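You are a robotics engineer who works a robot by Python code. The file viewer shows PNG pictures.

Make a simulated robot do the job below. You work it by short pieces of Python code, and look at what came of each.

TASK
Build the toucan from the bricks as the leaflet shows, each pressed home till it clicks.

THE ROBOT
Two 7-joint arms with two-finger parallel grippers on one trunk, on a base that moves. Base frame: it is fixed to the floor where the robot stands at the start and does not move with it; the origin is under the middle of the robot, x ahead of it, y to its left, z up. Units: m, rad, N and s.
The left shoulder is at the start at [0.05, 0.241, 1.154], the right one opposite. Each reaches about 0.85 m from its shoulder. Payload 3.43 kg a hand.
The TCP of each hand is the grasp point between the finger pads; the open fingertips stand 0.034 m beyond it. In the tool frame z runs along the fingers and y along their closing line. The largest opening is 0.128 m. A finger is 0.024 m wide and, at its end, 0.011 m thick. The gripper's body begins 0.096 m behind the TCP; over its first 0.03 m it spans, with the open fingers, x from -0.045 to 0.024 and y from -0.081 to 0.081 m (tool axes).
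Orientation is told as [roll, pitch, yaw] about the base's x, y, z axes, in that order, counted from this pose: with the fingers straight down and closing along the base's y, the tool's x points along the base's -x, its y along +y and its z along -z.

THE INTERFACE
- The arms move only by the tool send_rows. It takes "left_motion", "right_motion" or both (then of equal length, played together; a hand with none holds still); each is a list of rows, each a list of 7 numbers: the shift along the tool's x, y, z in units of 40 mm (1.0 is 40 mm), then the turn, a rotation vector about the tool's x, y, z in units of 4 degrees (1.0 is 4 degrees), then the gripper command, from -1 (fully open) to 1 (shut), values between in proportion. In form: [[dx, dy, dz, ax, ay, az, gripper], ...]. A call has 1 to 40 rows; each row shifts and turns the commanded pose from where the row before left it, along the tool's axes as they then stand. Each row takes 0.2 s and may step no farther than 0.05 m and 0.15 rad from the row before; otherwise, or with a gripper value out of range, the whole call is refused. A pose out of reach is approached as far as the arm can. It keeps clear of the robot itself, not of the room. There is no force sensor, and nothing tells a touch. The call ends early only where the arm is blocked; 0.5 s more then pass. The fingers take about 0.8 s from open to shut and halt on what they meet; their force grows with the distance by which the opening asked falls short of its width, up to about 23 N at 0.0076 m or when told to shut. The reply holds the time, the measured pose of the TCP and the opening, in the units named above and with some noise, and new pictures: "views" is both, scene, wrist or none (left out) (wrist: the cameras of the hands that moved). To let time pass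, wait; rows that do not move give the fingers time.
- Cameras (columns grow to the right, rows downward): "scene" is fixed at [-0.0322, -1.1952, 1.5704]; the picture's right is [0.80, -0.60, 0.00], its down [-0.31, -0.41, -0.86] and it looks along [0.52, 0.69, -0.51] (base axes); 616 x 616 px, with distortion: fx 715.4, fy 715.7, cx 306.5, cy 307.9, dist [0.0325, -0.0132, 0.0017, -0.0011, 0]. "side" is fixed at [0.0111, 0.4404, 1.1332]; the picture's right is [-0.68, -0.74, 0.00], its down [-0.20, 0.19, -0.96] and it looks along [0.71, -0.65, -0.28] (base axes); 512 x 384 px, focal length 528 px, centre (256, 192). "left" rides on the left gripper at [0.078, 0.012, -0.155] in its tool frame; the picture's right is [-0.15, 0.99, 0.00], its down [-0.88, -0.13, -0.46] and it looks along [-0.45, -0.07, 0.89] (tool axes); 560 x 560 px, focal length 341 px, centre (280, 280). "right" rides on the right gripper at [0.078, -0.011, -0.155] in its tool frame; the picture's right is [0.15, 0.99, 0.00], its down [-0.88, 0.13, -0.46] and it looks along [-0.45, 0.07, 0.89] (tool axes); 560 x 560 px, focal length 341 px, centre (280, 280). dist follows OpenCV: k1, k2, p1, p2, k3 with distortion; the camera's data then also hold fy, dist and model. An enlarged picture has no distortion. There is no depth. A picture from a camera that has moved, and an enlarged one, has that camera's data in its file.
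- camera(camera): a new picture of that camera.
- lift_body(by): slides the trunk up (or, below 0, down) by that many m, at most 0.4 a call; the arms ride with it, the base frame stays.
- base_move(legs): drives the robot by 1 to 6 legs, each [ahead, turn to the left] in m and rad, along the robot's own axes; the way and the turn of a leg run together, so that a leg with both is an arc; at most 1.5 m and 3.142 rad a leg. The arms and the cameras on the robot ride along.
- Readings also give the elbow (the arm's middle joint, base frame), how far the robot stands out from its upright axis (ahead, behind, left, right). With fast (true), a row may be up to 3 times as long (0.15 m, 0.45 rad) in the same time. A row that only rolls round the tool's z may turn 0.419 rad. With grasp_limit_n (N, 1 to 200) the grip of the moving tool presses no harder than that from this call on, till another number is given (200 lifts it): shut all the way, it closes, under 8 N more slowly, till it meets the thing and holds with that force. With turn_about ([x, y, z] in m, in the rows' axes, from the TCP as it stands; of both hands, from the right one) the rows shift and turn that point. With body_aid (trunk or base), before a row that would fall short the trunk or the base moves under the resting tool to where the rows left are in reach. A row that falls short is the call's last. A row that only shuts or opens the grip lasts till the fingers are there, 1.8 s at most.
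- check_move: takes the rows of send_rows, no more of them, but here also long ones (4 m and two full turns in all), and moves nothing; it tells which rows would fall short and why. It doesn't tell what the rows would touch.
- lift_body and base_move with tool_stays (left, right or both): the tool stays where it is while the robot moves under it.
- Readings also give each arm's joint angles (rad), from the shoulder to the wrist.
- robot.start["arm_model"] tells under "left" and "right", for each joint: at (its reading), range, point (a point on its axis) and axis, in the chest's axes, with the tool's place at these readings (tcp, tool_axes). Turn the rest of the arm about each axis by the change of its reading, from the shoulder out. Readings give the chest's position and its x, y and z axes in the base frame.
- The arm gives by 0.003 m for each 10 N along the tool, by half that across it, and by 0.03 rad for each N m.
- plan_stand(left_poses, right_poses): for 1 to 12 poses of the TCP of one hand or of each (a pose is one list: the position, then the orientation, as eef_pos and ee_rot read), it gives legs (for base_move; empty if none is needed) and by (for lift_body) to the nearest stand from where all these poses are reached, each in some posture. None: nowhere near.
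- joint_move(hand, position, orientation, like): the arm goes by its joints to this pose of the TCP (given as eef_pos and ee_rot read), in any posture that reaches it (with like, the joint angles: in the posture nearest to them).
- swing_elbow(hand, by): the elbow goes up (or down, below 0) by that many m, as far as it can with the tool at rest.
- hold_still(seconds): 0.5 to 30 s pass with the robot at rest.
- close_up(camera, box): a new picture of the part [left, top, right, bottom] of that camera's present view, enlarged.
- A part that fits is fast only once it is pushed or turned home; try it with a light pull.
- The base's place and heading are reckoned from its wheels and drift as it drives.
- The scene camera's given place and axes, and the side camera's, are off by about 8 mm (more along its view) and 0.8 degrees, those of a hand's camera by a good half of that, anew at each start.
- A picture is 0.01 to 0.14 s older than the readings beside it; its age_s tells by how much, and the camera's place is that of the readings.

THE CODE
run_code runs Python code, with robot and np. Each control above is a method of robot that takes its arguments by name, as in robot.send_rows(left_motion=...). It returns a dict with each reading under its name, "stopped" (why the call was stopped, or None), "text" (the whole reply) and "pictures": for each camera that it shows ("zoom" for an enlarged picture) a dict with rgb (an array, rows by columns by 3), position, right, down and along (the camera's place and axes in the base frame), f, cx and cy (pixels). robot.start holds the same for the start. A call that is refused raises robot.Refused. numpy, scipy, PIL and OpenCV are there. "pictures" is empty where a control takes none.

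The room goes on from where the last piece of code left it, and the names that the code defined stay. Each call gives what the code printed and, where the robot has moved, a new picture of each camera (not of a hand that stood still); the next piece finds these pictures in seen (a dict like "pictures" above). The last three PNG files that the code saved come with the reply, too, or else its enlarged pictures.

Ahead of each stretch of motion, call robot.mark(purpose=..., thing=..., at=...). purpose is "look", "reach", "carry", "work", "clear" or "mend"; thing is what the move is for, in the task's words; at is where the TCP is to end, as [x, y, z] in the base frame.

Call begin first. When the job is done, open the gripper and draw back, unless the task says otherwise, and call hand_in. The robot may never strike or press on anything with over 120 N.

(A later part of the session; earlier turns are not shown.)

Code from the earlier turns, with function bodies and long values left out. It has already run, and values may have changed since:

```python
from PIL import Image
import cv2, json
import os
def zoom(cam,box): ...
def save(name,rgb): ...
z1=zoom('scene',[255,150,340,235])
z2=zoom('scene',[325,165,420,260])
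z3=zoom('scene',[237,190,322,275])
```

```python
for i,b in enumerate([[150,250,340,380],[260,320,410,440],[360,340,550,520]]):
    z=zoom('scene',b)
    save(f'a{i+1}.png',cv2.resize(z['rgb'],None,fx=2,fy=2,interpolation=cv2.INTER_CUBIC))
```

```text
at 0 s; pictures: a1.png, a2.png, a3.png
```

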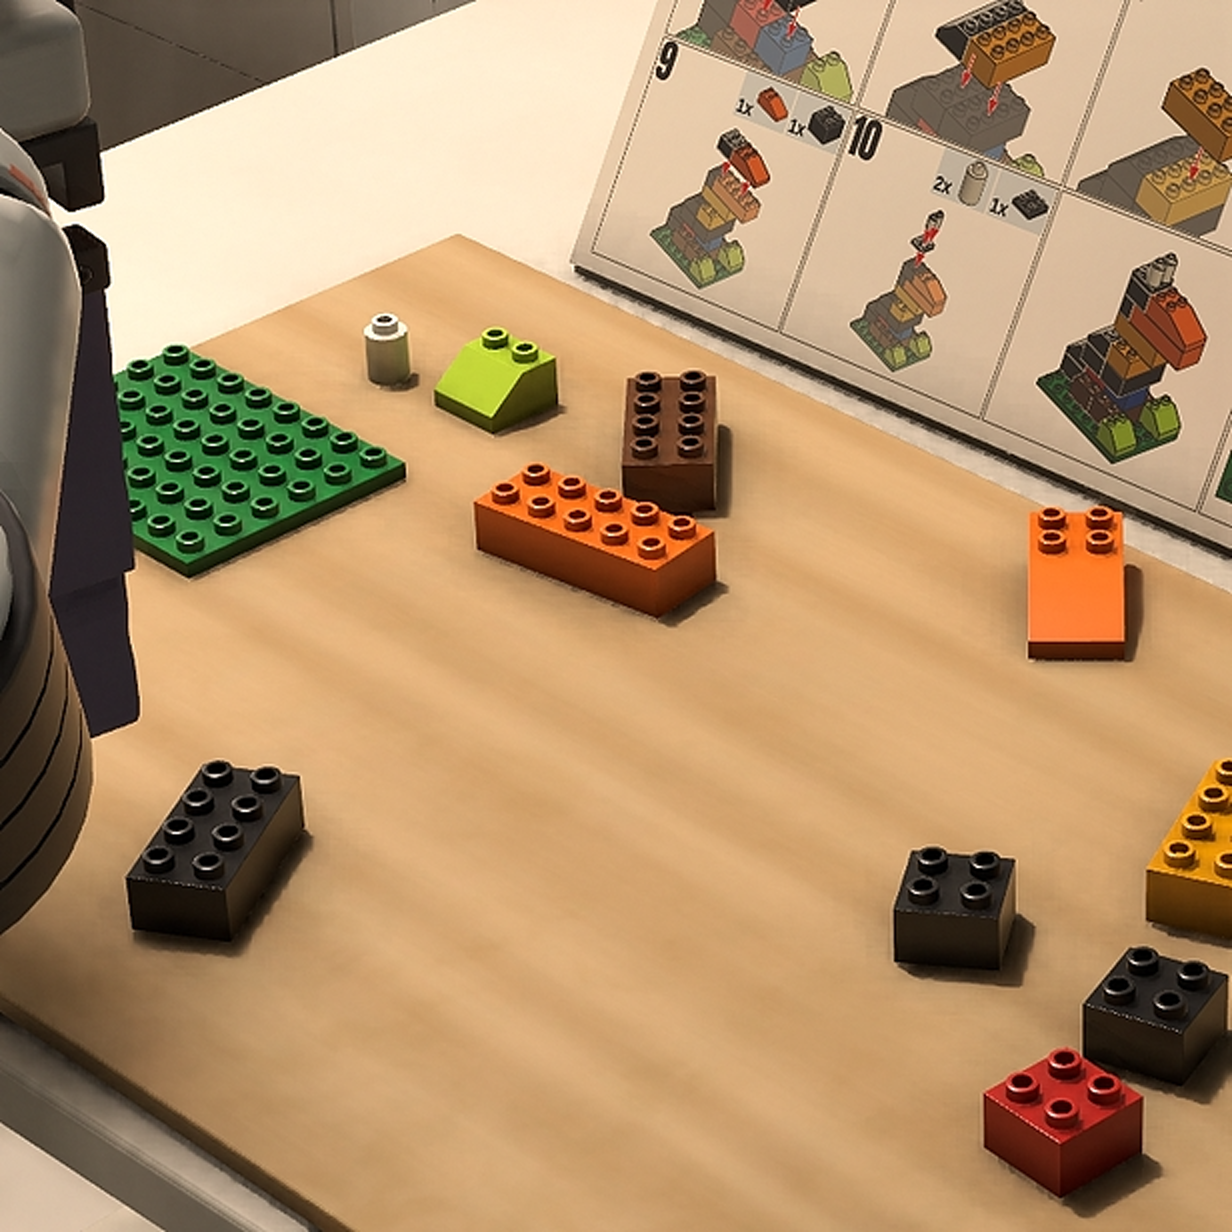

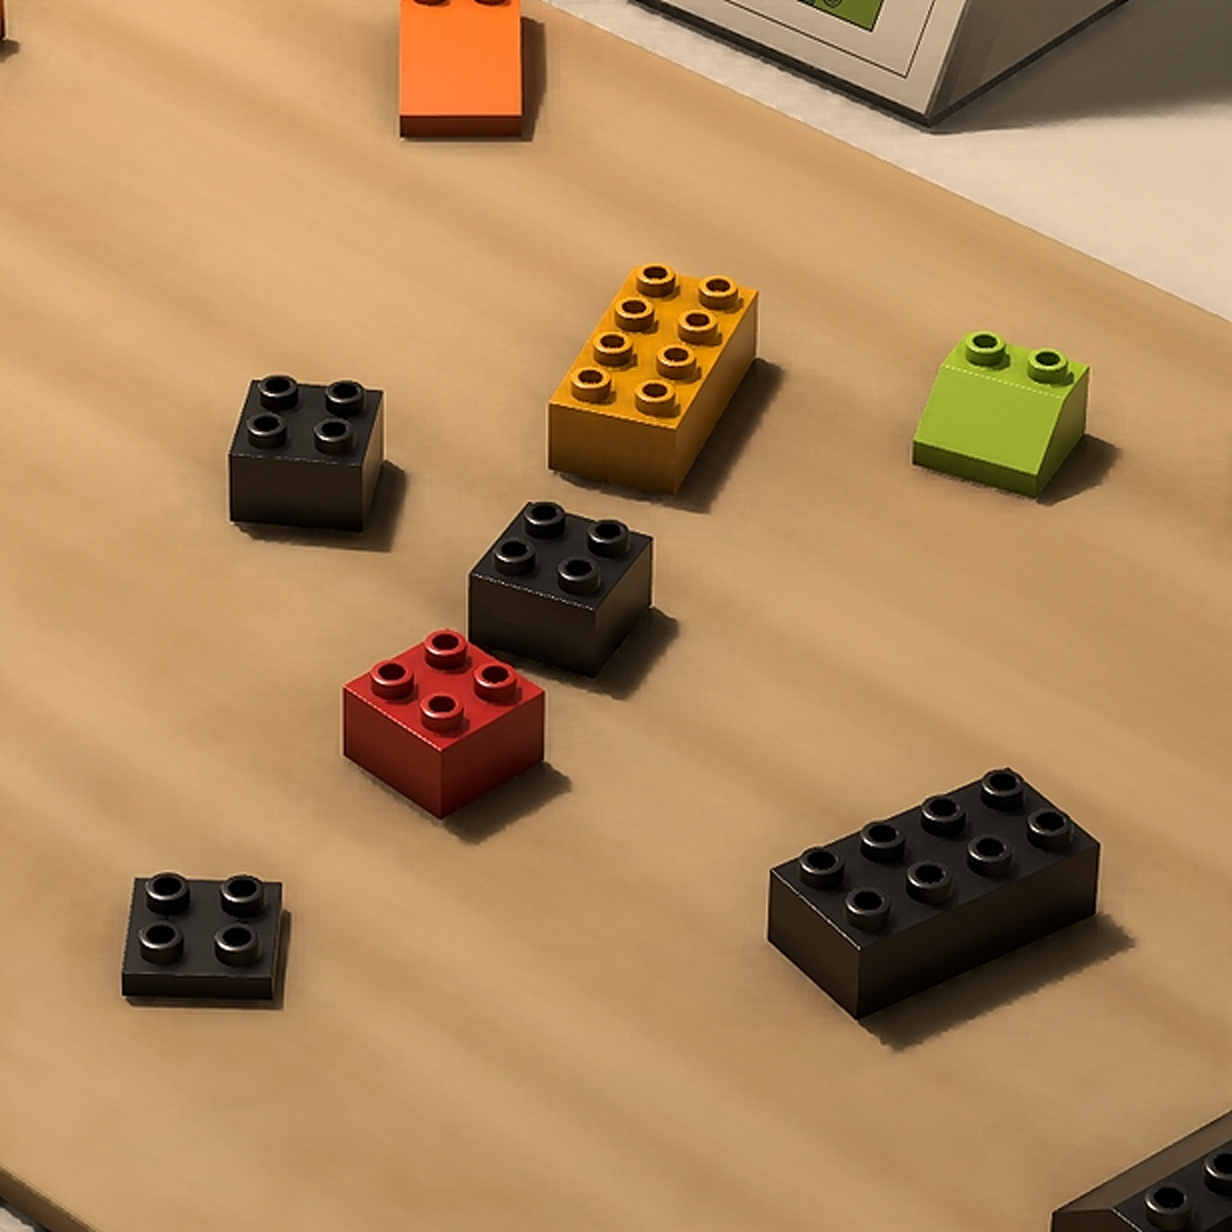

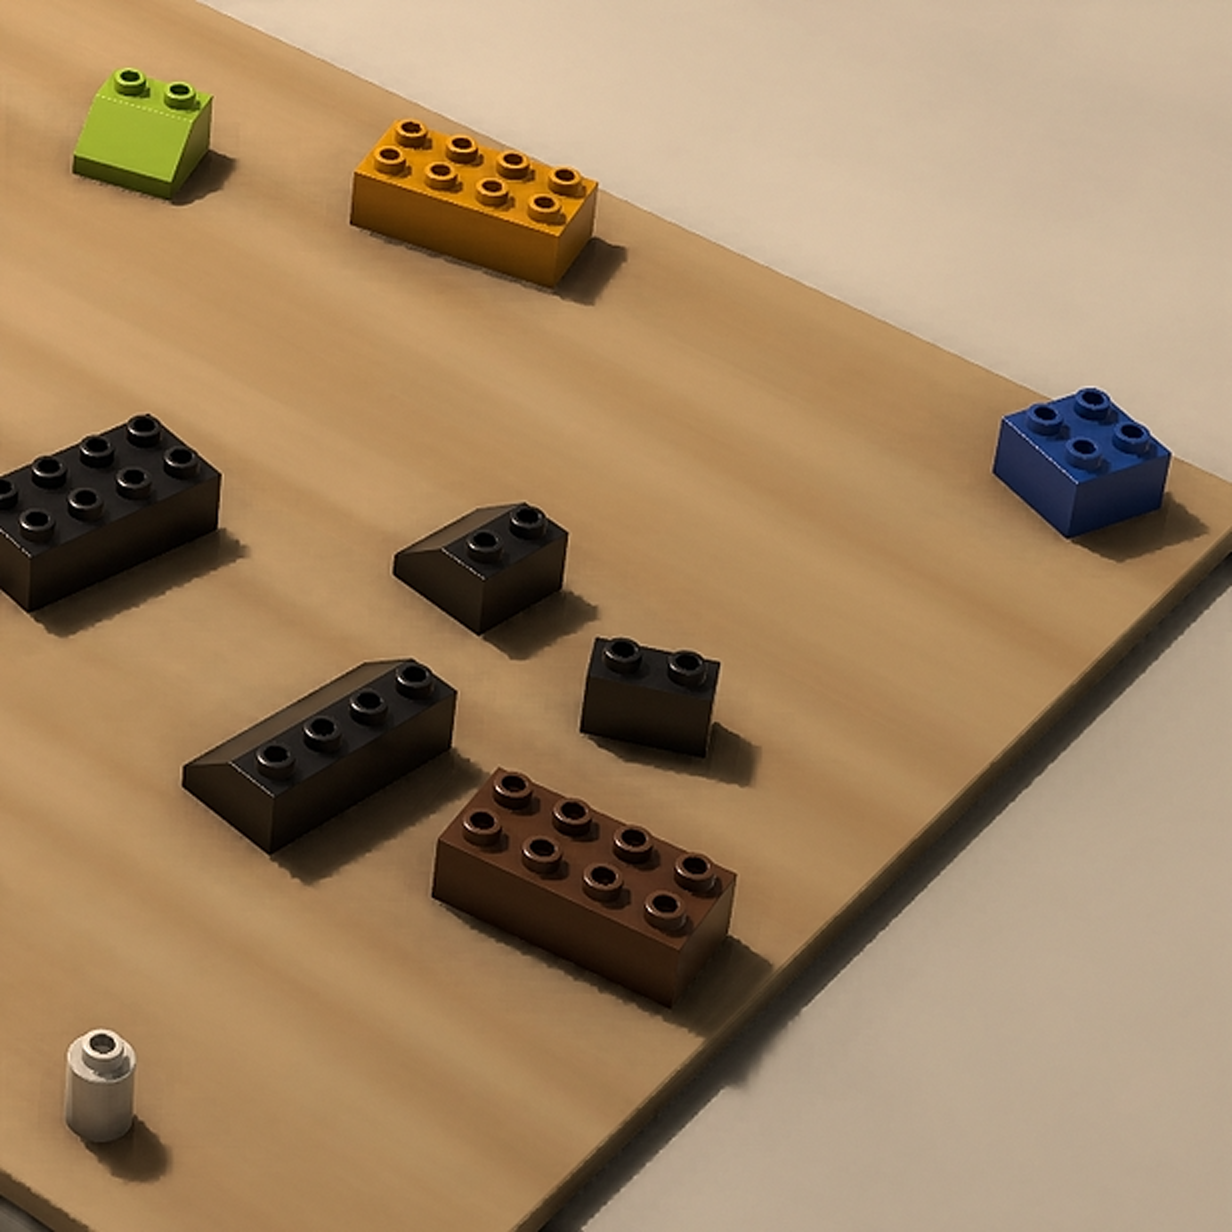

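```python
import sys
print(os.cpu_count(), sys.version)
from scipy.spatial.transform import Rotation as Rot
from scipy.optimize import least_squares
P0=robot.start['pictures']
for k,p in P0.items(): print(k,{a:b for a,b in p.items() if a!='rgb'})
def ray(p,u,v):
    d=np.array(p['right'])*(u-p['cx'])/p['f']+np.array(p['down'])*(v-p['cy'])/p['f']+np.array(p['along'])
    return np.array(p['position']),d/np.linalg.norm(d)
def tri(rs):
    A=np.zeros((3,3));b=np.zeros(3)
    for o,d in rs:
        M=np.eye(3)-np.outer(d,d);A+=M;b+=M@o
    x=np.linalg.solve(A,b)
    return x,[np.linalg.norm(np.cross(x-o,d)) for o,d in rs]
print(tri([ray(P0['scene'],209.5,269),ray(P0['side'],101,275),ray(P0['left'],345,325)]))
print(tri([ray(P0['scene'],376,495),ray(P0['side'],466,202)]))
print(tri([ray(P0['scene'],527,402),ray(P0['side'],337,173)]))
print(tri([ray(P0['scene'],183,346),ray(P0['side'],313,273),ray(P0['left'],150,213),ray(P0['right'],368,307)]))
def onz(p,u,v,z):
    o,d=ray(p,u,v);return o+d*(z-o[2])/d[2]
try:
    import numba; print('numba')
except Exception as e: print(e)
for i,(c,b) in enumerate([('left',[265,210,395,340]),('side',[70,230,230,350]),('right',[330,265,410,345])]):
    z=zoom(c,b)
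    print({a:b for a,b in z.items() if a!='rgb'})
    save(f'a{i+1}.png',cv2.resize(z['rgb'],None,fx=2,fy=2,interpolation=cv2.INTER_CUBIC))
```

```text
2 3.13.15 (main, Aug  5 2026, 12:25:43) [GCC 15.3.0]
scene {'position': array([-0.0322, -1.1952,  1.5704]), 'right': array([ 0.7972, -0.6037,  0.    ]), 'down': array([-0.308 , -0.4066, -0.8601]), 'along': array([ 0.5193,  0.6857, -0.5101]), 'f': 715.4, 'cx': 306.5, 'cy': 307.9, 'fy': 715.7, 'dist': array([ 0.0325, -0.0132,  0.0017, -0.0011,  0.    ]), 'model': 'radial', 'age_s': 0.139}
right {'position': array([ 0.2869, -0.2561,  1.1622]), 'right': array([-0.1461,  0.9893, -0.0013]), 'down': array([0.8813, 0.1308, 0.4542]), 'along': array([ 0.4495,  0.0652, -0.8909]), 'f': 340.7, 'cx': 280.0, 'cy': 280.0, 'age_s': 0.137}
left {'position': array([0.3891, 0.0659, 1.2251]), 'right': array([ 1.459e-01,  9.893e-01, -4.000e-04]), 'down': array([ 0.8809, -0.1297,  0.4553]), 'along': array([ 0.4503, -0.0667, -0.8903]), 'f': 340.7, 'cx': 280.0, 'cy': 280.0, 'age_s': 0.132}
side {'position': array([0.0111, 0.4404, 1.1332]), 'right': array([-0.6759, -0.737 ,  0.    ]), 'down': array([-0.2046,  0.1877, -0.9607]), 'along': array([ 0.708 , -0.6493, -0.2777]), 'f': 527.5, 'cx': 256.0, 'cy': 192.0, 'age_s': 0.131}
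(array([0.68900062, 0.12383802, 0.79883568]), [np.float64(0.00658933513431337), np.float64(0.0037533543739064227), np.float64(0.0061494214428604276)])
(array([ 0.51388474, -0.64399694,  0.79184666]), [np.float64(0.0005528814654252952), np.float64(0.000552881465425427)])
(array([ 0.87027105, -0.63930357,  0.79274552]), [np.float64(0.0010298782883609234), np.float64(0.0010298782883610875)])
(array([ 0.4871281 , -0.11599652,  0.79480867]), [np.float64(0.008144658379216099), np.float64(0.0030839591266671115), np.float64(0.002055389349453291), np.float64(0.0058822161616648196)])
No module named 'numba'
{'position': array([0.3891, 0.0659, 1.2251]), 'right': array([ 1.459e-01,  9.893e-01, -4.000e-04]), 'down': array([ 0.8809, -0.1297,  0.4553]), 'along': array([ 0.4503, -0.0667, -0.8903]), 'f': 1467.6, 'cx': 64.6, 'cy': 301.5, 'age_s': 0.132}
{'position': array([0.0111, 0.4404, 1.1332]), 'right': array([-0.6759, -0.737 ,  0.    ]), 'down': array([-0.2046,  0.1877, -0.9607]), 'along': array([ 0.708 , -0.6493, -0.2777]), 'f': 1688.1, 'cx': 595.2, 'cy': -121.6, 'age_s': 0.131}
{'position': array([ 0.2869, -0.2561,  1.1622]), 'right': array([-0.1461,  0.9893, -0.0013]), 'down': array([0.8813, 0.1308, 0.4542]), 'along': array([ 0.4495,  0.0652, -0.8909]), 'f': 2384.9, 'cx': -350.0, 'cy': 105.0, 'age_s': 0.137}
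at 0 s; pictures: a1.png, a2.png, a3.png
```

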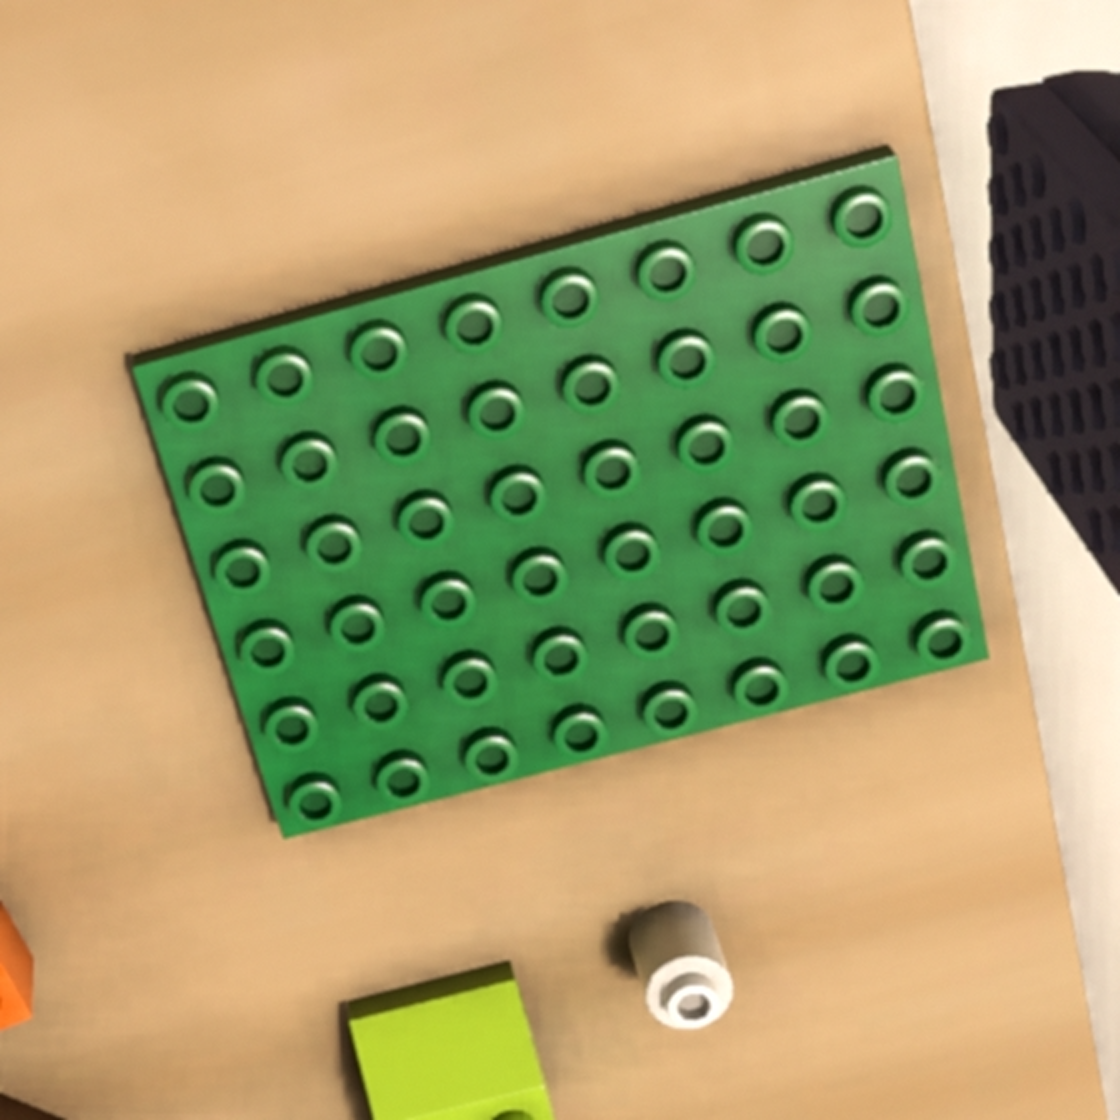

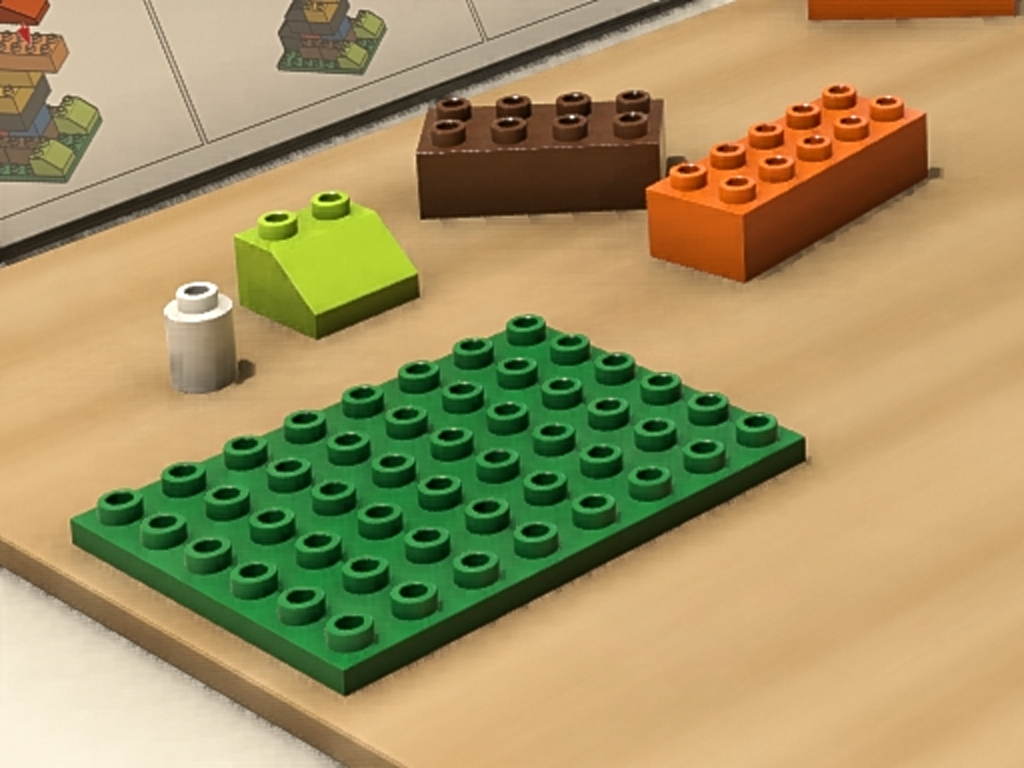

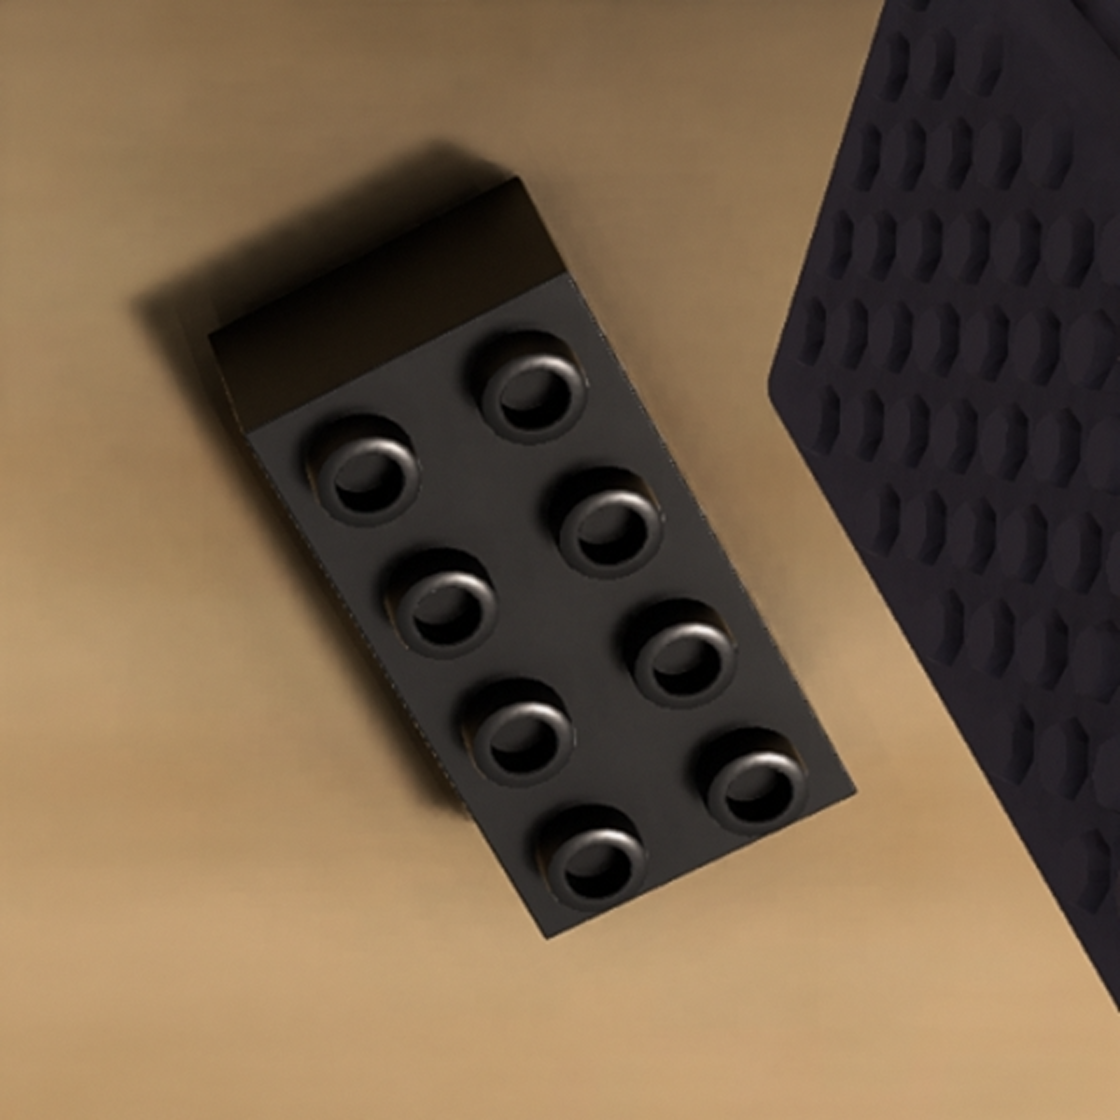

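```python
for i in range(5):
    r=robot.camera(camera='left')
    print({k:v for k,v in r.items() if k not in('pictures','text')}, r['pictures']['left']['position'],r['pictures']['left']['right'])
print(r['text'])
lib=r'''
import numpy as np, cv2
from PIL import Image
from scipy.spatial.transform import Rotation as Rot
from scipy.optimize import least_squares
from scipy.ndimage import map_coordinates, gaussian_filter
G=dict(p=0.016,h=0.0192,hp=0.0064,sr=0.0047,si=0.003,sh=0.0045,lip=0.005,gap=0.0001,rr=0.0078)
def Tm(R=None,t=None):
    T=np.eye(4)
    if R is not None: T[:3,:3]=R
    if t is not None: T[:3,3]=t
    return T
def Rz(a): return Rot.from_rotvec([0,0,a]).as_matrix()
def T6(v): return Tm(Rot.from_rotvec(v[3:6]).as_matrix(),v[:3])
def V6(T): return np.r_[T[:3,3],Rot.from_matrix(T[:3,:3]).as_rotvec()]
def Tp(x,y,z,a): return Tm(Rz(a),[x,y,z])
def inv(T): return Tm(T[:3,:3].T,-T[:3,:3].T@T[:3,3])
def app(T,P): return np.asarray(P)@T[:3,:3].T+T[:3,3]
def yawof(T): return np.arctan2(T[1,0],T[0,0])
def camT(p):
    R=np.array([p['right'],p['down'],p['along']],float).T
    U,_,Vt=np.linalg.svd(R)
    return Tm(U@Vt,p['position'])
def proj(p,Tc,P):
    Q=app(inv(Tc),P)
    x=Q[...,0]/Q[...,2];y=Q[...,1]/Q[...,2]
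    fy=p.get('fy',p['f'])
    if 'dist' in p:
        k1,k2,p1,p2,k3=p['dist'];r2=x*x+y*y;s=1+k1*r2+k2*r2*r2+k3*r2**3
        x,y=x*s+2*p1*x*y+p2*(r2+2*x*x),y*s+p1*(r2+2*y*y)+2*p2*x*y
    return np.stack([p['f']*x+p['cx'],fy*y+p['cy']],-1)
# shape: (nx,ny,kind,flat); slopes fall toward local +x
def geom(s):
    nx,ny,kind,flat=s;p=G['p']
    h=G['hp'] if kind=='plate' else G['h']
    a=nx*p/2-G['gap'];b=ny*p/2-G['gap']
    if kind=='slope':
        prof=[(-a,0),(a,0),(a,G['lip']),(-nx*p/2+flat*p,h),(-a,h)]
    else: prof=[(-a,0),(a,0),(a,h),(-a,h)]
    n=flat if kind=='slope' else nx
    st=np.array([[(i+.5-nx/2)*p,(j+.5-ny/2)*p,h] for i in range(n) for j in range(ny)])
    return np.array(prof),b,h,st
def edges(s,camloc,step=0.002,studs=True,holes=True):
    """points, tangents, kind (0 body,1 stud outer,2 hole,3 bottom edge) in the part's frame"""
    prof,b,h,st=geom(s);P=[];D=[];K=[]
    def seg(A,B,k,n):
        A=np.array(A,float);B=np.array(B,float);L=np.linalg.norm(B-A)
        t=(np.arange(n)+.5)/n
        P.append(A+np.outer(t,B-A));D.append(np.tile((B-A)/L,(n,1)));K.append(np.full(n,k))
    def circ(c,r,k,n):
        t=(np.arange(n)+.5)/n*2*np.pi
        P.append(c+r*np.c_[np.cos(t),np.sin(t),0*t]);D.append(np.c_[-np.sin(t),np.cos(t),0*t]);K.append(np.full(n,k))
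    def sil(c,r,z0,z1,k,n):
        d=camloc[:2]-c[:2];d=d/np.linalg.norm(d);q=np.array([-d[1],d[0]])
        for sg in(1,-1):
            xy=c[:2]+sg*r*q;seg([*xy,z0],[*xy,z1],k,n)
    nx,ny=s[:2]
    if s[2]=='round':
        circ(np.array([0,0,h]),G['rr'],0,32);circ(np.array([0,0,0.]),G['rr'],3,32);sil(np.zeros(3),G['rr'],0,h,0,12)
    else:
        m=len(prof)
        for i in range(m):
            (x0,z0),(x1,z1)=prof[i],prof[(i+1)%m]
            n=nx*8 if i==0 else (8 if abs(x0-x1)<1e-6 and s[2]=='brick' else 3 if abs(x0-x1)<1e-6 and (i==1 or s[2]=='plate') else 8 if abs(x0-x1)<1e-6 else nx*8 if s[2]!='slope' else 10)
            for y in(-b,b): seg([x0,y,z0],[x1,y,z1],3 if i==0 else 0,n)
            seg([x0,-b,z0],[x0,b,z0],3 if i<2 else 0,ny*8)
    if studs:
        for c in st:
            top=c+[0,0,G['sh']]
            circ(top-[0,0,G.get('so',0.0005)],G['sr'],1,12)
            if holes: circ(top-[0,0,G.get('sio',0.0003)],G['si'],2,10)
            circ(c,G['sr'],4,12)
    return np.vstack(P),np.vstack(D),np.concatenate(K)
def _hitplanes(O,Dv,N,d):
    num=d[None]-O@N.T;den=Dv@N.T
    with np.errstate(divide='ignore',invalid='ignore'): t=num/den
    t0=np.where(den<-1e-12,t,-np.inf).max(1);t1=np.where(den>1e-12,t,np.inf).min(1)
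    out=((np.abs(den)<=1e-12)&(num<0)).any(1)
    return (~out)&(t1>np.maximum(t0,0))&(t0<1)
def _hitcyl(O,Dv,c,r,z0,z1):
    o=O[:,:2]-c[:2];d=Dv[:,:2];a=(d*d).sum(1)+1e-15;bb=(o*d).sum(1);cc=(o*o).sum(1)-r*r
    disc=bb*bb-a*cc;sq=np.sqrt(np.maximum(disc,0));t0=(-bb-sq)/a;t1=(-bb+sq)/a
    za=(z0-O[:,2])/Dv[:,2];zb=(z1-O[:,2])/Dv[:,2]
    return (disc>0)&(np.minimum(t1,np.maximum(za,zb))>np.maximum(np.maximum(t0,np.minimum(za,zb)),0))
def hidden(Pw,cam,s,T,eps=0.00015):
    Ti=inv(T);O=app(Ti,Pw);Dv=app(Ti,cam[None])-O
    if s[0]=='box':
        lo,hi=np.array(s[1]),np.array(s[2])
        return _hitplanes(O,Dv,np.vstack([np.eye(3),-np.eye(3)]),np.r_[hi,-lo])
    prof,b,h,st=geom(s)
    if s[2]=='round': H=_hitcyl(O,Dv,np.zeros(3),G['rr']-eps,eps,h-eps)
    else:
        N=[[0,1,0],[0,-1,0]];d=[b,b];m=len(prof)
        for i in range(m):
            e=prof[(i+1)%m]-prof[i];n=np.array([e[1],-e[0]])/np.linalg.norm(e)
            N.append([n[0],0,n[1]]);d.append(n@prof[i])
        H=_hitplanes(O,Dv,np.array(N,float),np.array(d)-eps)
    for c in st: H|=_hitcyl(O,Dv,c,G['sr']-eps,h,h+G['sh']-0.0006)
    return H
def visible(p,Tc,s,T,occ=(),**kw):
    cam=Tc[:3,3];P,D,K=edges(s,app(inv(T),cam),**kw);Pw=app(T,P)
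    uv=proj(p,Tc,Pw);Hh,W=p['rgb'].shape[:2]
    ok=(uv[:,0]>3)&(uv[:,0]<W-3)&(uv[:,1]>3)&(uv[:,1]<Hh-3)
    if not ok.any(): return P,D,K,ok
    idx=np.where(ok)[0];hid=hidden(Pw[idx],cam,s,T)
    for s2,T2 in occ: hid|=hidden(Pw[idx],cam,s2,T2,eps=-0.0002)
    ok[idx[hid]]=False
    return P,D,K,ok
def prep(p,sig=0.8):
    key='_im%g'%sig
    if key not in p:
        p[key]=[gaussian_filter(np.sqrt(p['rgb'][...,c].astype(np.float32)+8)*16,sig) for c in range(3)]
    return p[key]
def search(p,uv,nrm,rng,sig=0.8):
    im=prep(p,sig);ts=np.arange(-rng-1,rng+1.01,0.5)
    tg=np.c_[-nrm[:,1],nrm[:,0]];g=0
    for c in range(3):
        v=0
        for o in(-1.5,0,1.5):
            X=uv[:,None]+nrm[:,None]*ts[None,:,None]+o*tg[:,None]-.5
            v=v+map_coordinates(im[c],[X[...,1],X[...,0]],order=1,mode='nearest')/3
        g=g+(v[:,2:]-v[:,:-2])**2
    g=np.sqrt(g/3);t=ts[1:-1]
    pk=np.zeros_like(g,bool);pk[:,1:-1]=(g[:,1:-1]>=g[:,:-2])&(g[:,1:-1]>g[:,2:])
    sc=np.where(pk,np.minimum(g,25)**.7*np.exp(-.5*(t/(rng*.6))**2),0)
    i=np.clip(sc.argmax(1),1,len(t)-2);a=np.arange(len(i))
    y0,y1,y2=g[a,i-1],g[a,i],g[a,i+1]
    off=t[i]+.5*np.clip(.5*(y0-y2)/(y0-2*y1+y2-1e-9),-1,1)
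    return off,np.where(sc.max(1)>0,y1,0)
def measure(p,Tc,s,T,rng,occ=(),kinds=(0,1,2,3),thr=2.5,sig=0.8):
    P,D,K,ok=visible(p,Tc,s,T,occ);ok&=np.isin(K,kinds)
    idx=np.where(ok)[0]
    if len(idx)==0: return None
    uv=proj(p,Tc,app(T,P[idx]));d=proj(p,Tc,app(T,P[idx]+D[idx]*1e-4))-uv
    d/=np.linalg.norm(d,axis=1)[:,None]+1e-12;n=np.c_[-d[:,1],d[:,0]]
    off,g=search(p,uv,n,rng,sig);m=g>thr
    if m.sum()<3: return None
    w=np.minimum(g/10,1)**.5*np.array([1,.5,.5,.7,.4])[K[idx]]
    return dict(idx=idx[m],P=P[idx][m],uv=(uv+n*off[:,None])[m],n=n[m],w=w[m],K=K[idx][m],off=off[m],nvis=len(idx))
def resid(p,Tc,T,m,P=None):
    return ((proj(p,Tc,app(T,m['P'] if P is None else P))-m['uv'])*m['n']).sum(1)*m['w']
def rob(r,c=1.0): return np.sign(r)*c*np.sqrt(np.log1p((r/c)**2))
def draw(p,Tc,items,occ=(),k=2,kinds=(0,1,2,3)):
    im=cv2.resize(np.ascontiguousarray(p['rgb']),None,fx=k,fy=k,interpolation=cv2.INTER_CUBIC)
    for i,(s,T) in enumerate(items):
        P,D,K,ok=visible(p,Tc,s,T,[o for j,o in enumerate(items) if j!=i]+list(occ));ok&=np.isin(K,kinds)
        for u,v in proj(p,Tc,app(T,P[ok]))*k-.5:
            cv2.circle(im,(int(u*16),int(v*16)),20,[(0,255,255),(255,0,255)][i%2],-1,cv2.LINE_AA,4)
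    return im
def save(name,rgb): Image.fromarray(np.ascontiguousarray(rgb).astype(np.uint8)).save(name)
'''
open('lib.py','w').write(lib)
exec(lib)
```

```text
{'stopped': None, 'taken': ''} [0.3891 0.0659 1.2251] [ 1.459e-01  9.893e-01 -4.000e-04]
{'stopped': None, 'taken': ''} [0.3891 0.0659 1.2251] [ 1.459e-01  9.893e-01 -4.000e-04]
{'stopped': None, 'taken': ''} [0.3891 0.0659 1.2251] [ 1.459e-01  9.893e-01 -4.000e-04]
{'stopped': None, 'taken': ''} [0.3891 0.0659 1.2251] [ 1.459e-01  9.893e-01 -4.000e-04]
{'stopped': None, 'taken': ''} [0.3891 0.0659 1.2251] [ 1.459e-01  9.893e-01 -4.000e-04]
taken
at 0 s; pictures: none, as the robot has not moved
```

```python
def zoom(cam,box):
    r=robot.close_up(camera=cam,box=[float(b) for b in box]);z=dict(r['pictures']['zoom']);z['cam']=cam;return z
B24=(4,2,'brick',0);B22=(2,2,'brick',0);S22=(2,2,'slope',1)
SH=dict(plate=(8,6,'plate',0),brown1=B24,brown2=B24,lime1=S22,lime2=S22,white1=(1,1,'round',0),white2=(1,1,'round',0),
 or25=(5,2,'brick',0),orsl=(4,2,'slope',2),bk24a=B24,bk24b=B24,bk22a=B22,bk22b=B22,red=B22,blue=B22,yela=B24,yelb=B24,
 bkpl=(2,2,'plate',0),bksl2=S22,bksl4=(2,4,'slope',1),bk12=(1,2,'brick',0))
Z=dict(s1=zoom('scene',[150,250,340,380]),s2=zoom('scene',[260,320,410,440]),s3=zoom('scene',[360,340,550,520]),
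 d1=zoom('side',[70,230,230,350]),l1=zoom('left',[265,210,395,340]),r1=zoom('right',[330,265,410,345]))
# (picture, part, (i,j) stud, pixel at 2x)
C=[('s1','plate',{(0,5):(175,353),(7,5):(374,455),(7,0):(189,540)}),
('d1','plate',{(0,5):(118,499),(7,5):(526,323),(7,0):(756,422),(0,0):(350,625)}),
('l1','plate',{(7,0):(189,402),(0,0):(860,218),(0,5):(940,640),(7,5):(315,804)}),
('s1','white1',{(0,0):(385,321)}),('d1','white1',{(0,0):(197,291)}),('l1','white1',{(0,0):(691,1003)}),
('s1','lime1',{(0,0):(494,335),(0,1):(524,348)}),('d1','lime1',{(0,0):(277,219),(0,1):(330,199)}),
('s1','brown1',{(3,1):(648,380),(3,0):(693,377),(0,1):(644,446),(0,0):(690,445)}),
('d1','brown1',{(3,0):(453,104),(3,1):(447,126),(0,0):(633,97),(0,1):(630,119)}),
('s1','or25',{(0,0):(505,490),(0,1):(535,471),(4,0):(651,544),(4,1):(681,523)}),
('d1','or25',{(0,1):(688,170),(0,0):(737,183),(4,1):(839,92),(4,0):(886,102)}),
('s1','orsl',{(0,0):(1052,515),(0,1):(1099,514),(1,0):(1052,539),(1,1):(1099,539)}),
('s1','bk24a',{(3,1):(217,771),(3,0):(265,776),(0,1):(157,857),(0,0):(207,862)}),
('r1','bk24a',{(0,0):(366,477),(0,1):(534,394),(3,1):(757,788),(3,0):(597,864)}),
('s1','bk22a',{(1,1):(932,857),(1,0):(984,861),(0,1):(922,887),(0,0):(976,892)}),
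('s1','bk22b',{(1,1):(1142,959),(1,0):(1192,971),(0,1):(1118,988),(0,0):(1168,1001)}),
('s1','red',{(1,1):(1065,1060),(1,0):(1103,1085),(0,1):(1022,1084),(0,0):(1060,1110)}),
('s2','yela',{(3,1):(656,274),(3,0):(718,288),(0,1):(590,381),(0,0):(656,394)}),
('s2','lime2',{(0,0):(984,343),(0,1):(1047,359)}),
('s2','bkpl',{(1,1):(166,887),(1,0):(242,889),(0,1):(160,938),(0,0):(236,940)}),
('s2','bk24b',{(0,1):(820,860),(0,0):(867,902),(3,1):(1002,783),(3,0):(1049,823)}),
('s3','yelb',{(0,1):(410,129),(0,0):(389,155),(3,1):(565,176),(3,0):(544,203)}),
('s3','blue',{(0,1):(1043,414),(1,1):(1092,399),(0,0):(1083,448),(1,0):(1131,433)}),
('s3','bksl2',{(0,1):(484,541),(0,0):(526,516)}),
('s3','bk12',{(0,1):(622,650),(0,0):(686,663)}),
('s3','bksl4',{(0,3):(274,756),(0,0):(413,675)}),
('s3','brown2',{(0,1):(512,784),(0,0):(481,823),(3,1):(694,866),(3,0):(664,907)}),
('s3','white2',{(0,0):(102,1043)})]
def stud(s,i,j):
    h=geom(s)[2];return np.array([(i+.5-s[0]/2)*G['p'],(j+.5-s[1]/2)*G['p'],h+G['sh']])
names=list(SH);cams=['scene','side','left','right']
x0={}
for z,n,d in C:
    if n in x0: continue
    W=np.array([onz(Z[z],u/2,v/2,0.77+stud(SH[n],0,0)[2])[:2] for u,v in d.values()]);L=np.array([stud(SH[n],*k)[:2] for k in d])
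    a=np.angle(((W-W.mean(0))@[1,1j]*np.conj((L-L.mean(0))@[1,1j])).sum()) if len(d)>1 else 0
    x0[n]=np.r_[W.mean(0)-Rz(a)[:2,:2]@L.mean(0),a]
SIG={'scene':np.array([.006,.006,.012,.01,.01,.01]),'side':np.array([.006,.006,.012,.01,.01,.01]),'left':np.array([.003,.003,.005,.006,.006,.006]),'right':np.array([.003,.003,.005,.006,.006,.006])}
def unpack(x):
    cc={c:x[2+6*i:8+6*i] for i,c in enumerate(cams)}
    return x[0],x[1],cc,{n:x[26+3*i:29+3*i] for i,n in enumerate(names)}
def fun(x):
    zb,p,cc,o=unpack(x);G['p']=p;G['h']=1.2*p;G['hp']=.4*p;R=[]
    for z,n,d in C:
        Tc=camT(Z[z])@T6(cc[Z[z]['cam']])
        R+=list((proj(Z[z],Tc,app(Tp(*o[n][:2],zb,o[n][2]),np.array([stud(SH[n],*k) for k in d])))-np.array(list(d.values()))/2).ravel())
    for c in cams: R+=list(cc[c]/SIG[c])
    for n in('white1','white2'): R.append(o[n][2])
    return np.array(R)
x=np.r_[0.77,0.016,np.zeros(24),np.concatenate([x0[n] for n in names])]
s=least_squares(fun,x,x_scale=0.01);zb,p,cc,o=unpack(s.x)
np.set_printoptions(precision=4,suppress=True,linewidth=150)
print(zb,p,np.abs(s.fun).max(),s.fun.std());print(cc)
print(np.sqrt(np.diag(np.linalg.inv(s.jac.T@s.jac)))[:2])
for n in names: print(n,o[n][:2],round(np.degrees(o[n][2]),1))
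```

```text
0.7720723457631841 0.015911526191337535 1.406862516493399 0.35583197473400824
{'scene': array([ 0.001 , -0.004 ,  0.0113,  0.0003,  0.0063,  0.0141]), 'side': array([ 0.0018, -0.002 , -0.0047, -0.0001, -0.0049, -0.0032]), 'left': array([ 0.0021,  0.001 , -0.002 ,  0.001 ,  0.0068,  0.0002]), 'right': array([-0.0023, -0.0025,  0.0032,  0.0042, -0.0054,  0.0015])}
[0.0043 0.0001]
plate [0.6103 0.1139] -81.6
brown1 [0.743  0.0068] 54.3
brown2 [ 0.6522 -0.6661] -74.4
lime1 [0.7194 0.0835] -170.8
lime2 [ 0.7869 -0.3689] -154.2
white1 [0.7011 0.1262] -0.0
white2 [ 0.5186 -0.6421] 0.0
or25 [ 0.6854 -0.0326] -73.4
orsl [ 0.7933 -0.1563] -128.3
bk24a [ 0.4934 -0.1169] 39.7
bk24b [ 0.6552 -0.4892] -5.2
bk22a [ 0.6487 -0.2805] 43.1
bk22b [ 0.6614 -0.3583] 25.9
red [ 0.6103 -0.3805] 3.7
blue [ 0.8767 -0.6391] -13.8
yela [ 0.7327 -0.3069] 31.4
yelb [ 0.8377 -0.4545] -68.7
bkpl [ 0.5304 -0.4   ] 49.2
bksl2 [ 0.7232 -0.5651] 90.8
bksl4 [ 0.6397 -0.5901] 89.7
bk12 [ 0.7156 -0.6306] 33.6
at 0 s; pictures: 027_zoom.png, 028_zoom.png, 029_zoom.png
```

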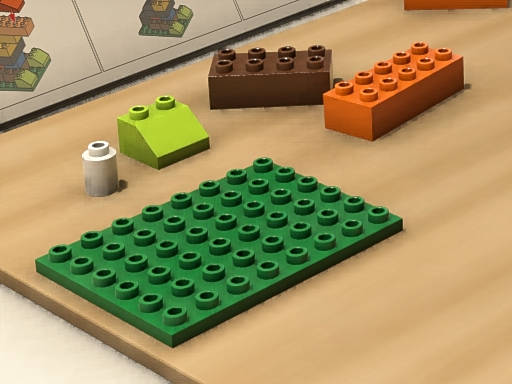

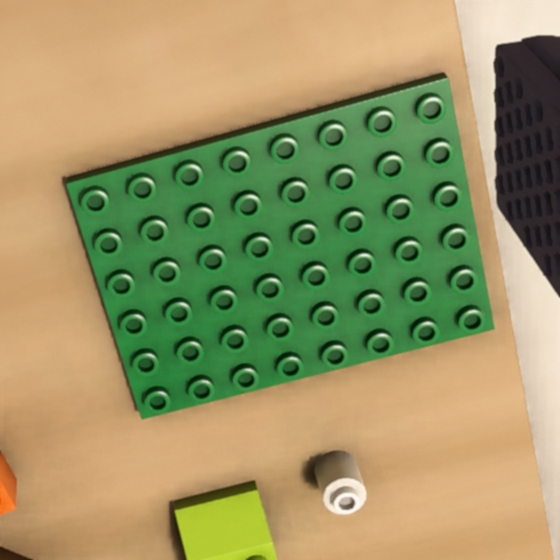

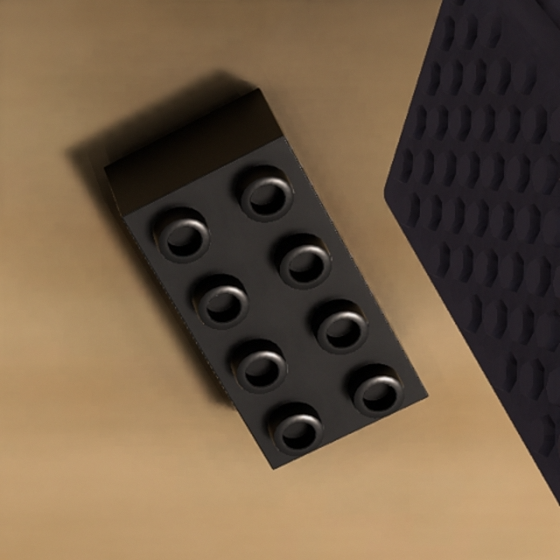

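```python
G.update(p=0.016,h=0.0192,hp=0.0064)
x[1]=0.016
def fun2(y): return fun(np.r_[y[0],0.016,y[1:]])
s=least_squares(fun2,np.r_[s.x[0],s.x[2:]],x_scale=0.01);zb,p,cc,o=unpack(np.r_[s.x[0],0.016,s.x[1:]]);print(zb)
POSE={n:Tp(*o[n][:2],zb,o[n][2]) for n in names}
CC={c:T6(cc[c]) for c in cams}
def zoom_on(cam,base,Pw,margin=6,maxz=6):
    uv=proj(base,camT(base)@CC[cam],Pw);H,W=base['rgb'].shape[:2]
    c=(uv.min(0)+uv.max(0))/2;sz=uv.max(0)-uv.min(0)+2*margin
    k=min(W/sz[0],H/sz[1],maxz);w,h=W/k,H/k
    c=np.clip(c,[w/2,h/2],[W-w/2,H-h/2])
    return zoom(cam,[c[0]-w/2,c[1]-h/2,c[0]+w/2,c[1]+h/2])
def corners(s,T):
    prof,b,h,st=geom(s);a=prof[1,0]
    return app(T,[[x,y,z] for x in(-a,a) for y in(-b,b) for z in(0,h+G['sh'])])
VIS=dict(scene=names,side=names,left=['plate','white1','lime1','brown1','or25','bk24a','orsl'],right=['bk24a','red','bk22a'])
OBS=[]
for c in cams:
    for n in VIS[c]: OBS.append((zoom_on(c,P0[c],corners(SH[n],POSE[n])),n))
GK=['h','hp','sr','si','sh','lip','gap','rr']
for it,rng in enumerate([5,4,3,2.5]):
    M=[]
    for z,n in OBS:
        m=measure(z,camT(z)@CC[z['cam']],SH[n],POSE[n],rng,[(SH[k],POSE[k]) for k in names if k!=n and np.linalg.norm(POSE[k][:3,3]-POSE[n][:3,3])<.15])
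        if m is not None: M.append((z,n,m,camT(z),app(inv(POSE[n]),(camT(z)@CC[z['cam']])[:3,3])))
    # shape derivatives
    g0=np.array([G[k] for k in GK]);dP=[]
    for z,n,m,T0,cl in M:
        d=[]
        for k in GK:
            G[k]+=1e-5;d.append((edges(SH[n],cl)[0][m['idx']]-m['P'])/1e-5);G[k]-=1e-5
        dP.append(np.array(d))
    def f3(y):
        R=[];cc={c:T6(y[1+6*i:7+6*i]) for i,c in enumerate(cams)};o={n:Tp(*y[25+3*i:27+3*i],y[0],y[27+3*i]) for i,n in enumerate(names)};dg=y[-len(GK):]
        for (z,n,m,T0,cl),d in zip(M,dP): R.append(rob(resid(z,T0@cc[z['cam']],o[n],m,m['P']+np.tensordot(dg,d,1)),.7)*.5)
        for i,c in enumerate(cams): R.append(y[1+6*i:7+6*i]/SIG[c])
        R.append([yawof(o['white1']),yawof(o['white2'])])
        return np.concatenate(R)
    y=np.r_[zb,np.concatenate([V6(CC[c]) for c in cams]),np.concatenate([[*POSE[n][:2,3],yawof(POSE[n])] for n in names]),np.zeros(len(GK))]
    s=least_squares(f3,y,x_scale=0.01,max_nfev=12);y=s.x;zb=y[0]
    CC={c:T6(y[1+6*i:7+6*i]) for i,c in enumerate(cams)};POSE={n:Tp(*y[25+3*i:27+3*i],y[0],y[27+3*i]) for i,n in enumerate(names)}
    for k,d in zip(GK,y[-len(GK):]): G[k]+=d
    print(it,zb,s.fun.std(),{k:round(G[k]*1e3,2) for k in GK})
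for c in cams: print(c,V6(CC[c]))
for n in names: print(n,POSE[n][:2,3],round(np.degrees(yawof(POSE[n])),1))
def show(name,zs,items=None,k=2,occ=(),cols=2):
    ims=[]
    for z in zs:
        im=draw(z,camT(z)@CC[z['cam']],items if items is not None else [(SH[n],POSE[n]) for n in names],occ,k)
        c=np.zeros((616*k,616*k,3),np.uint8);c[:im.shape[0],:im.shape[1]]=im;ims.append(c)
    while len(ims)%cols and len(ims)>1: ims.append(0*ims[0])
    save(name,np.vstack([np.hstack(ims[i:i+cols]) for i in range(0,len(ims),cols)]))
show('a1.png',[Z['d1']]);show('a2.png',[Z['r1']]);show('a3.png',[Z['s2']])
```

```text
0.7699448948660207
0 0.7711487663654009 0.2782055822322726 {'h': np.float64(18.83), 'hp': np.float64(6.08), 'sr': np.float64(4.27), 'si': np.float64(3.02), 'sh': np.float64(4.29), 'lip': np.float64(6.64), 'gap': np.float64(0.3), 'rr': np.float64(7.73)}
1 0.7714240651989386 0.19437182364546532 {'h': np.float64(18.79), 'hp': np.float64(6.03), 'sr': np.float64(4.36), 'si': np.float64(2.85), 'sh': np.float64(4.48), 'lip': np.float64(6.65), 'gap': np.float64(0.32), 'rr': np.float64(7.76)}
2 0.7714414283656806 0.15697088581414514 {'h': np.float64(18.78), 'hp': np.float64(6.02), 'sr': np.float64(4.5), 'si': np.float64(2.84), 'sh': np.float64(4.57), 'lip': np.float64(6.65), 'gap': np.float64(0.31), 'rr': np.float64(7.76)}
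3 0.7713786076528283 0.1446642154874305 {'h': np.float64(18.78), 'hp': np.float64(6.02), 'sr': np.float64(4.55), 'si': np.float64(2.84), 'sh': np.float64(4.61), 'lip': np.float64(6.65), 'gap': np.float64(0.31), 'rr': np.float64(7.76)}
scene [-0.0021 -0.0005  0.0041  0.0027  0.0099  0.0113]
side [ 0.0009 -0.0027 -0.0096 -0.0011 -0.0072 -0.0026]
left [ 0.0022  0.0023 -0.0009  0.0007  0.0115 -0.0006]
right [-0.0023 -0.0025  0.0026  0.0032 -0.0074 -0.0026]
plate [0.6134 0.1167] -81.6
brown1 [0.7471 0.0091] 54.4
brown2 [ 0.6545 -0.6688] -74.4
lime1 [0.7237 0.0861] -171.4
lime2 [ 0.7908 -0.3692] -155.5
white1 [0.7048 0.1293] 2.6
white2 [ 0.5189 -0.6452] 7.5
or25 [ 0.6889 -0.0308] -73.5
orsl [ 0.798  -0.1547] -128.3
bk24a [ 0.4949 -0.1168] 39.5
bk24b [ 0.6575 -0.4909] -5.1
bk22a [ 0.6516 -0.2806] 43.0
bk22b [ 0.6644 -0.3587] 25.5
red [ 0.6126 -0.3811] 4.5
blue [ 0.8817 -0.6413] -13.8
yela [ 0.7364 -0.3064] 31.2
yelb [ 0.8422 -0.4555] -68.9
bkpl [ 0.5318 -0.4013] 49.0
bksl2 [ 0.7264 -0.5673] 89.3
bksl4 [ 0.642  -0.5925] 89.5
bk12 [ 0.7185 -0.6331] 33.9
at 0 s; pictures: a1.png, a2.png, a3.png
```

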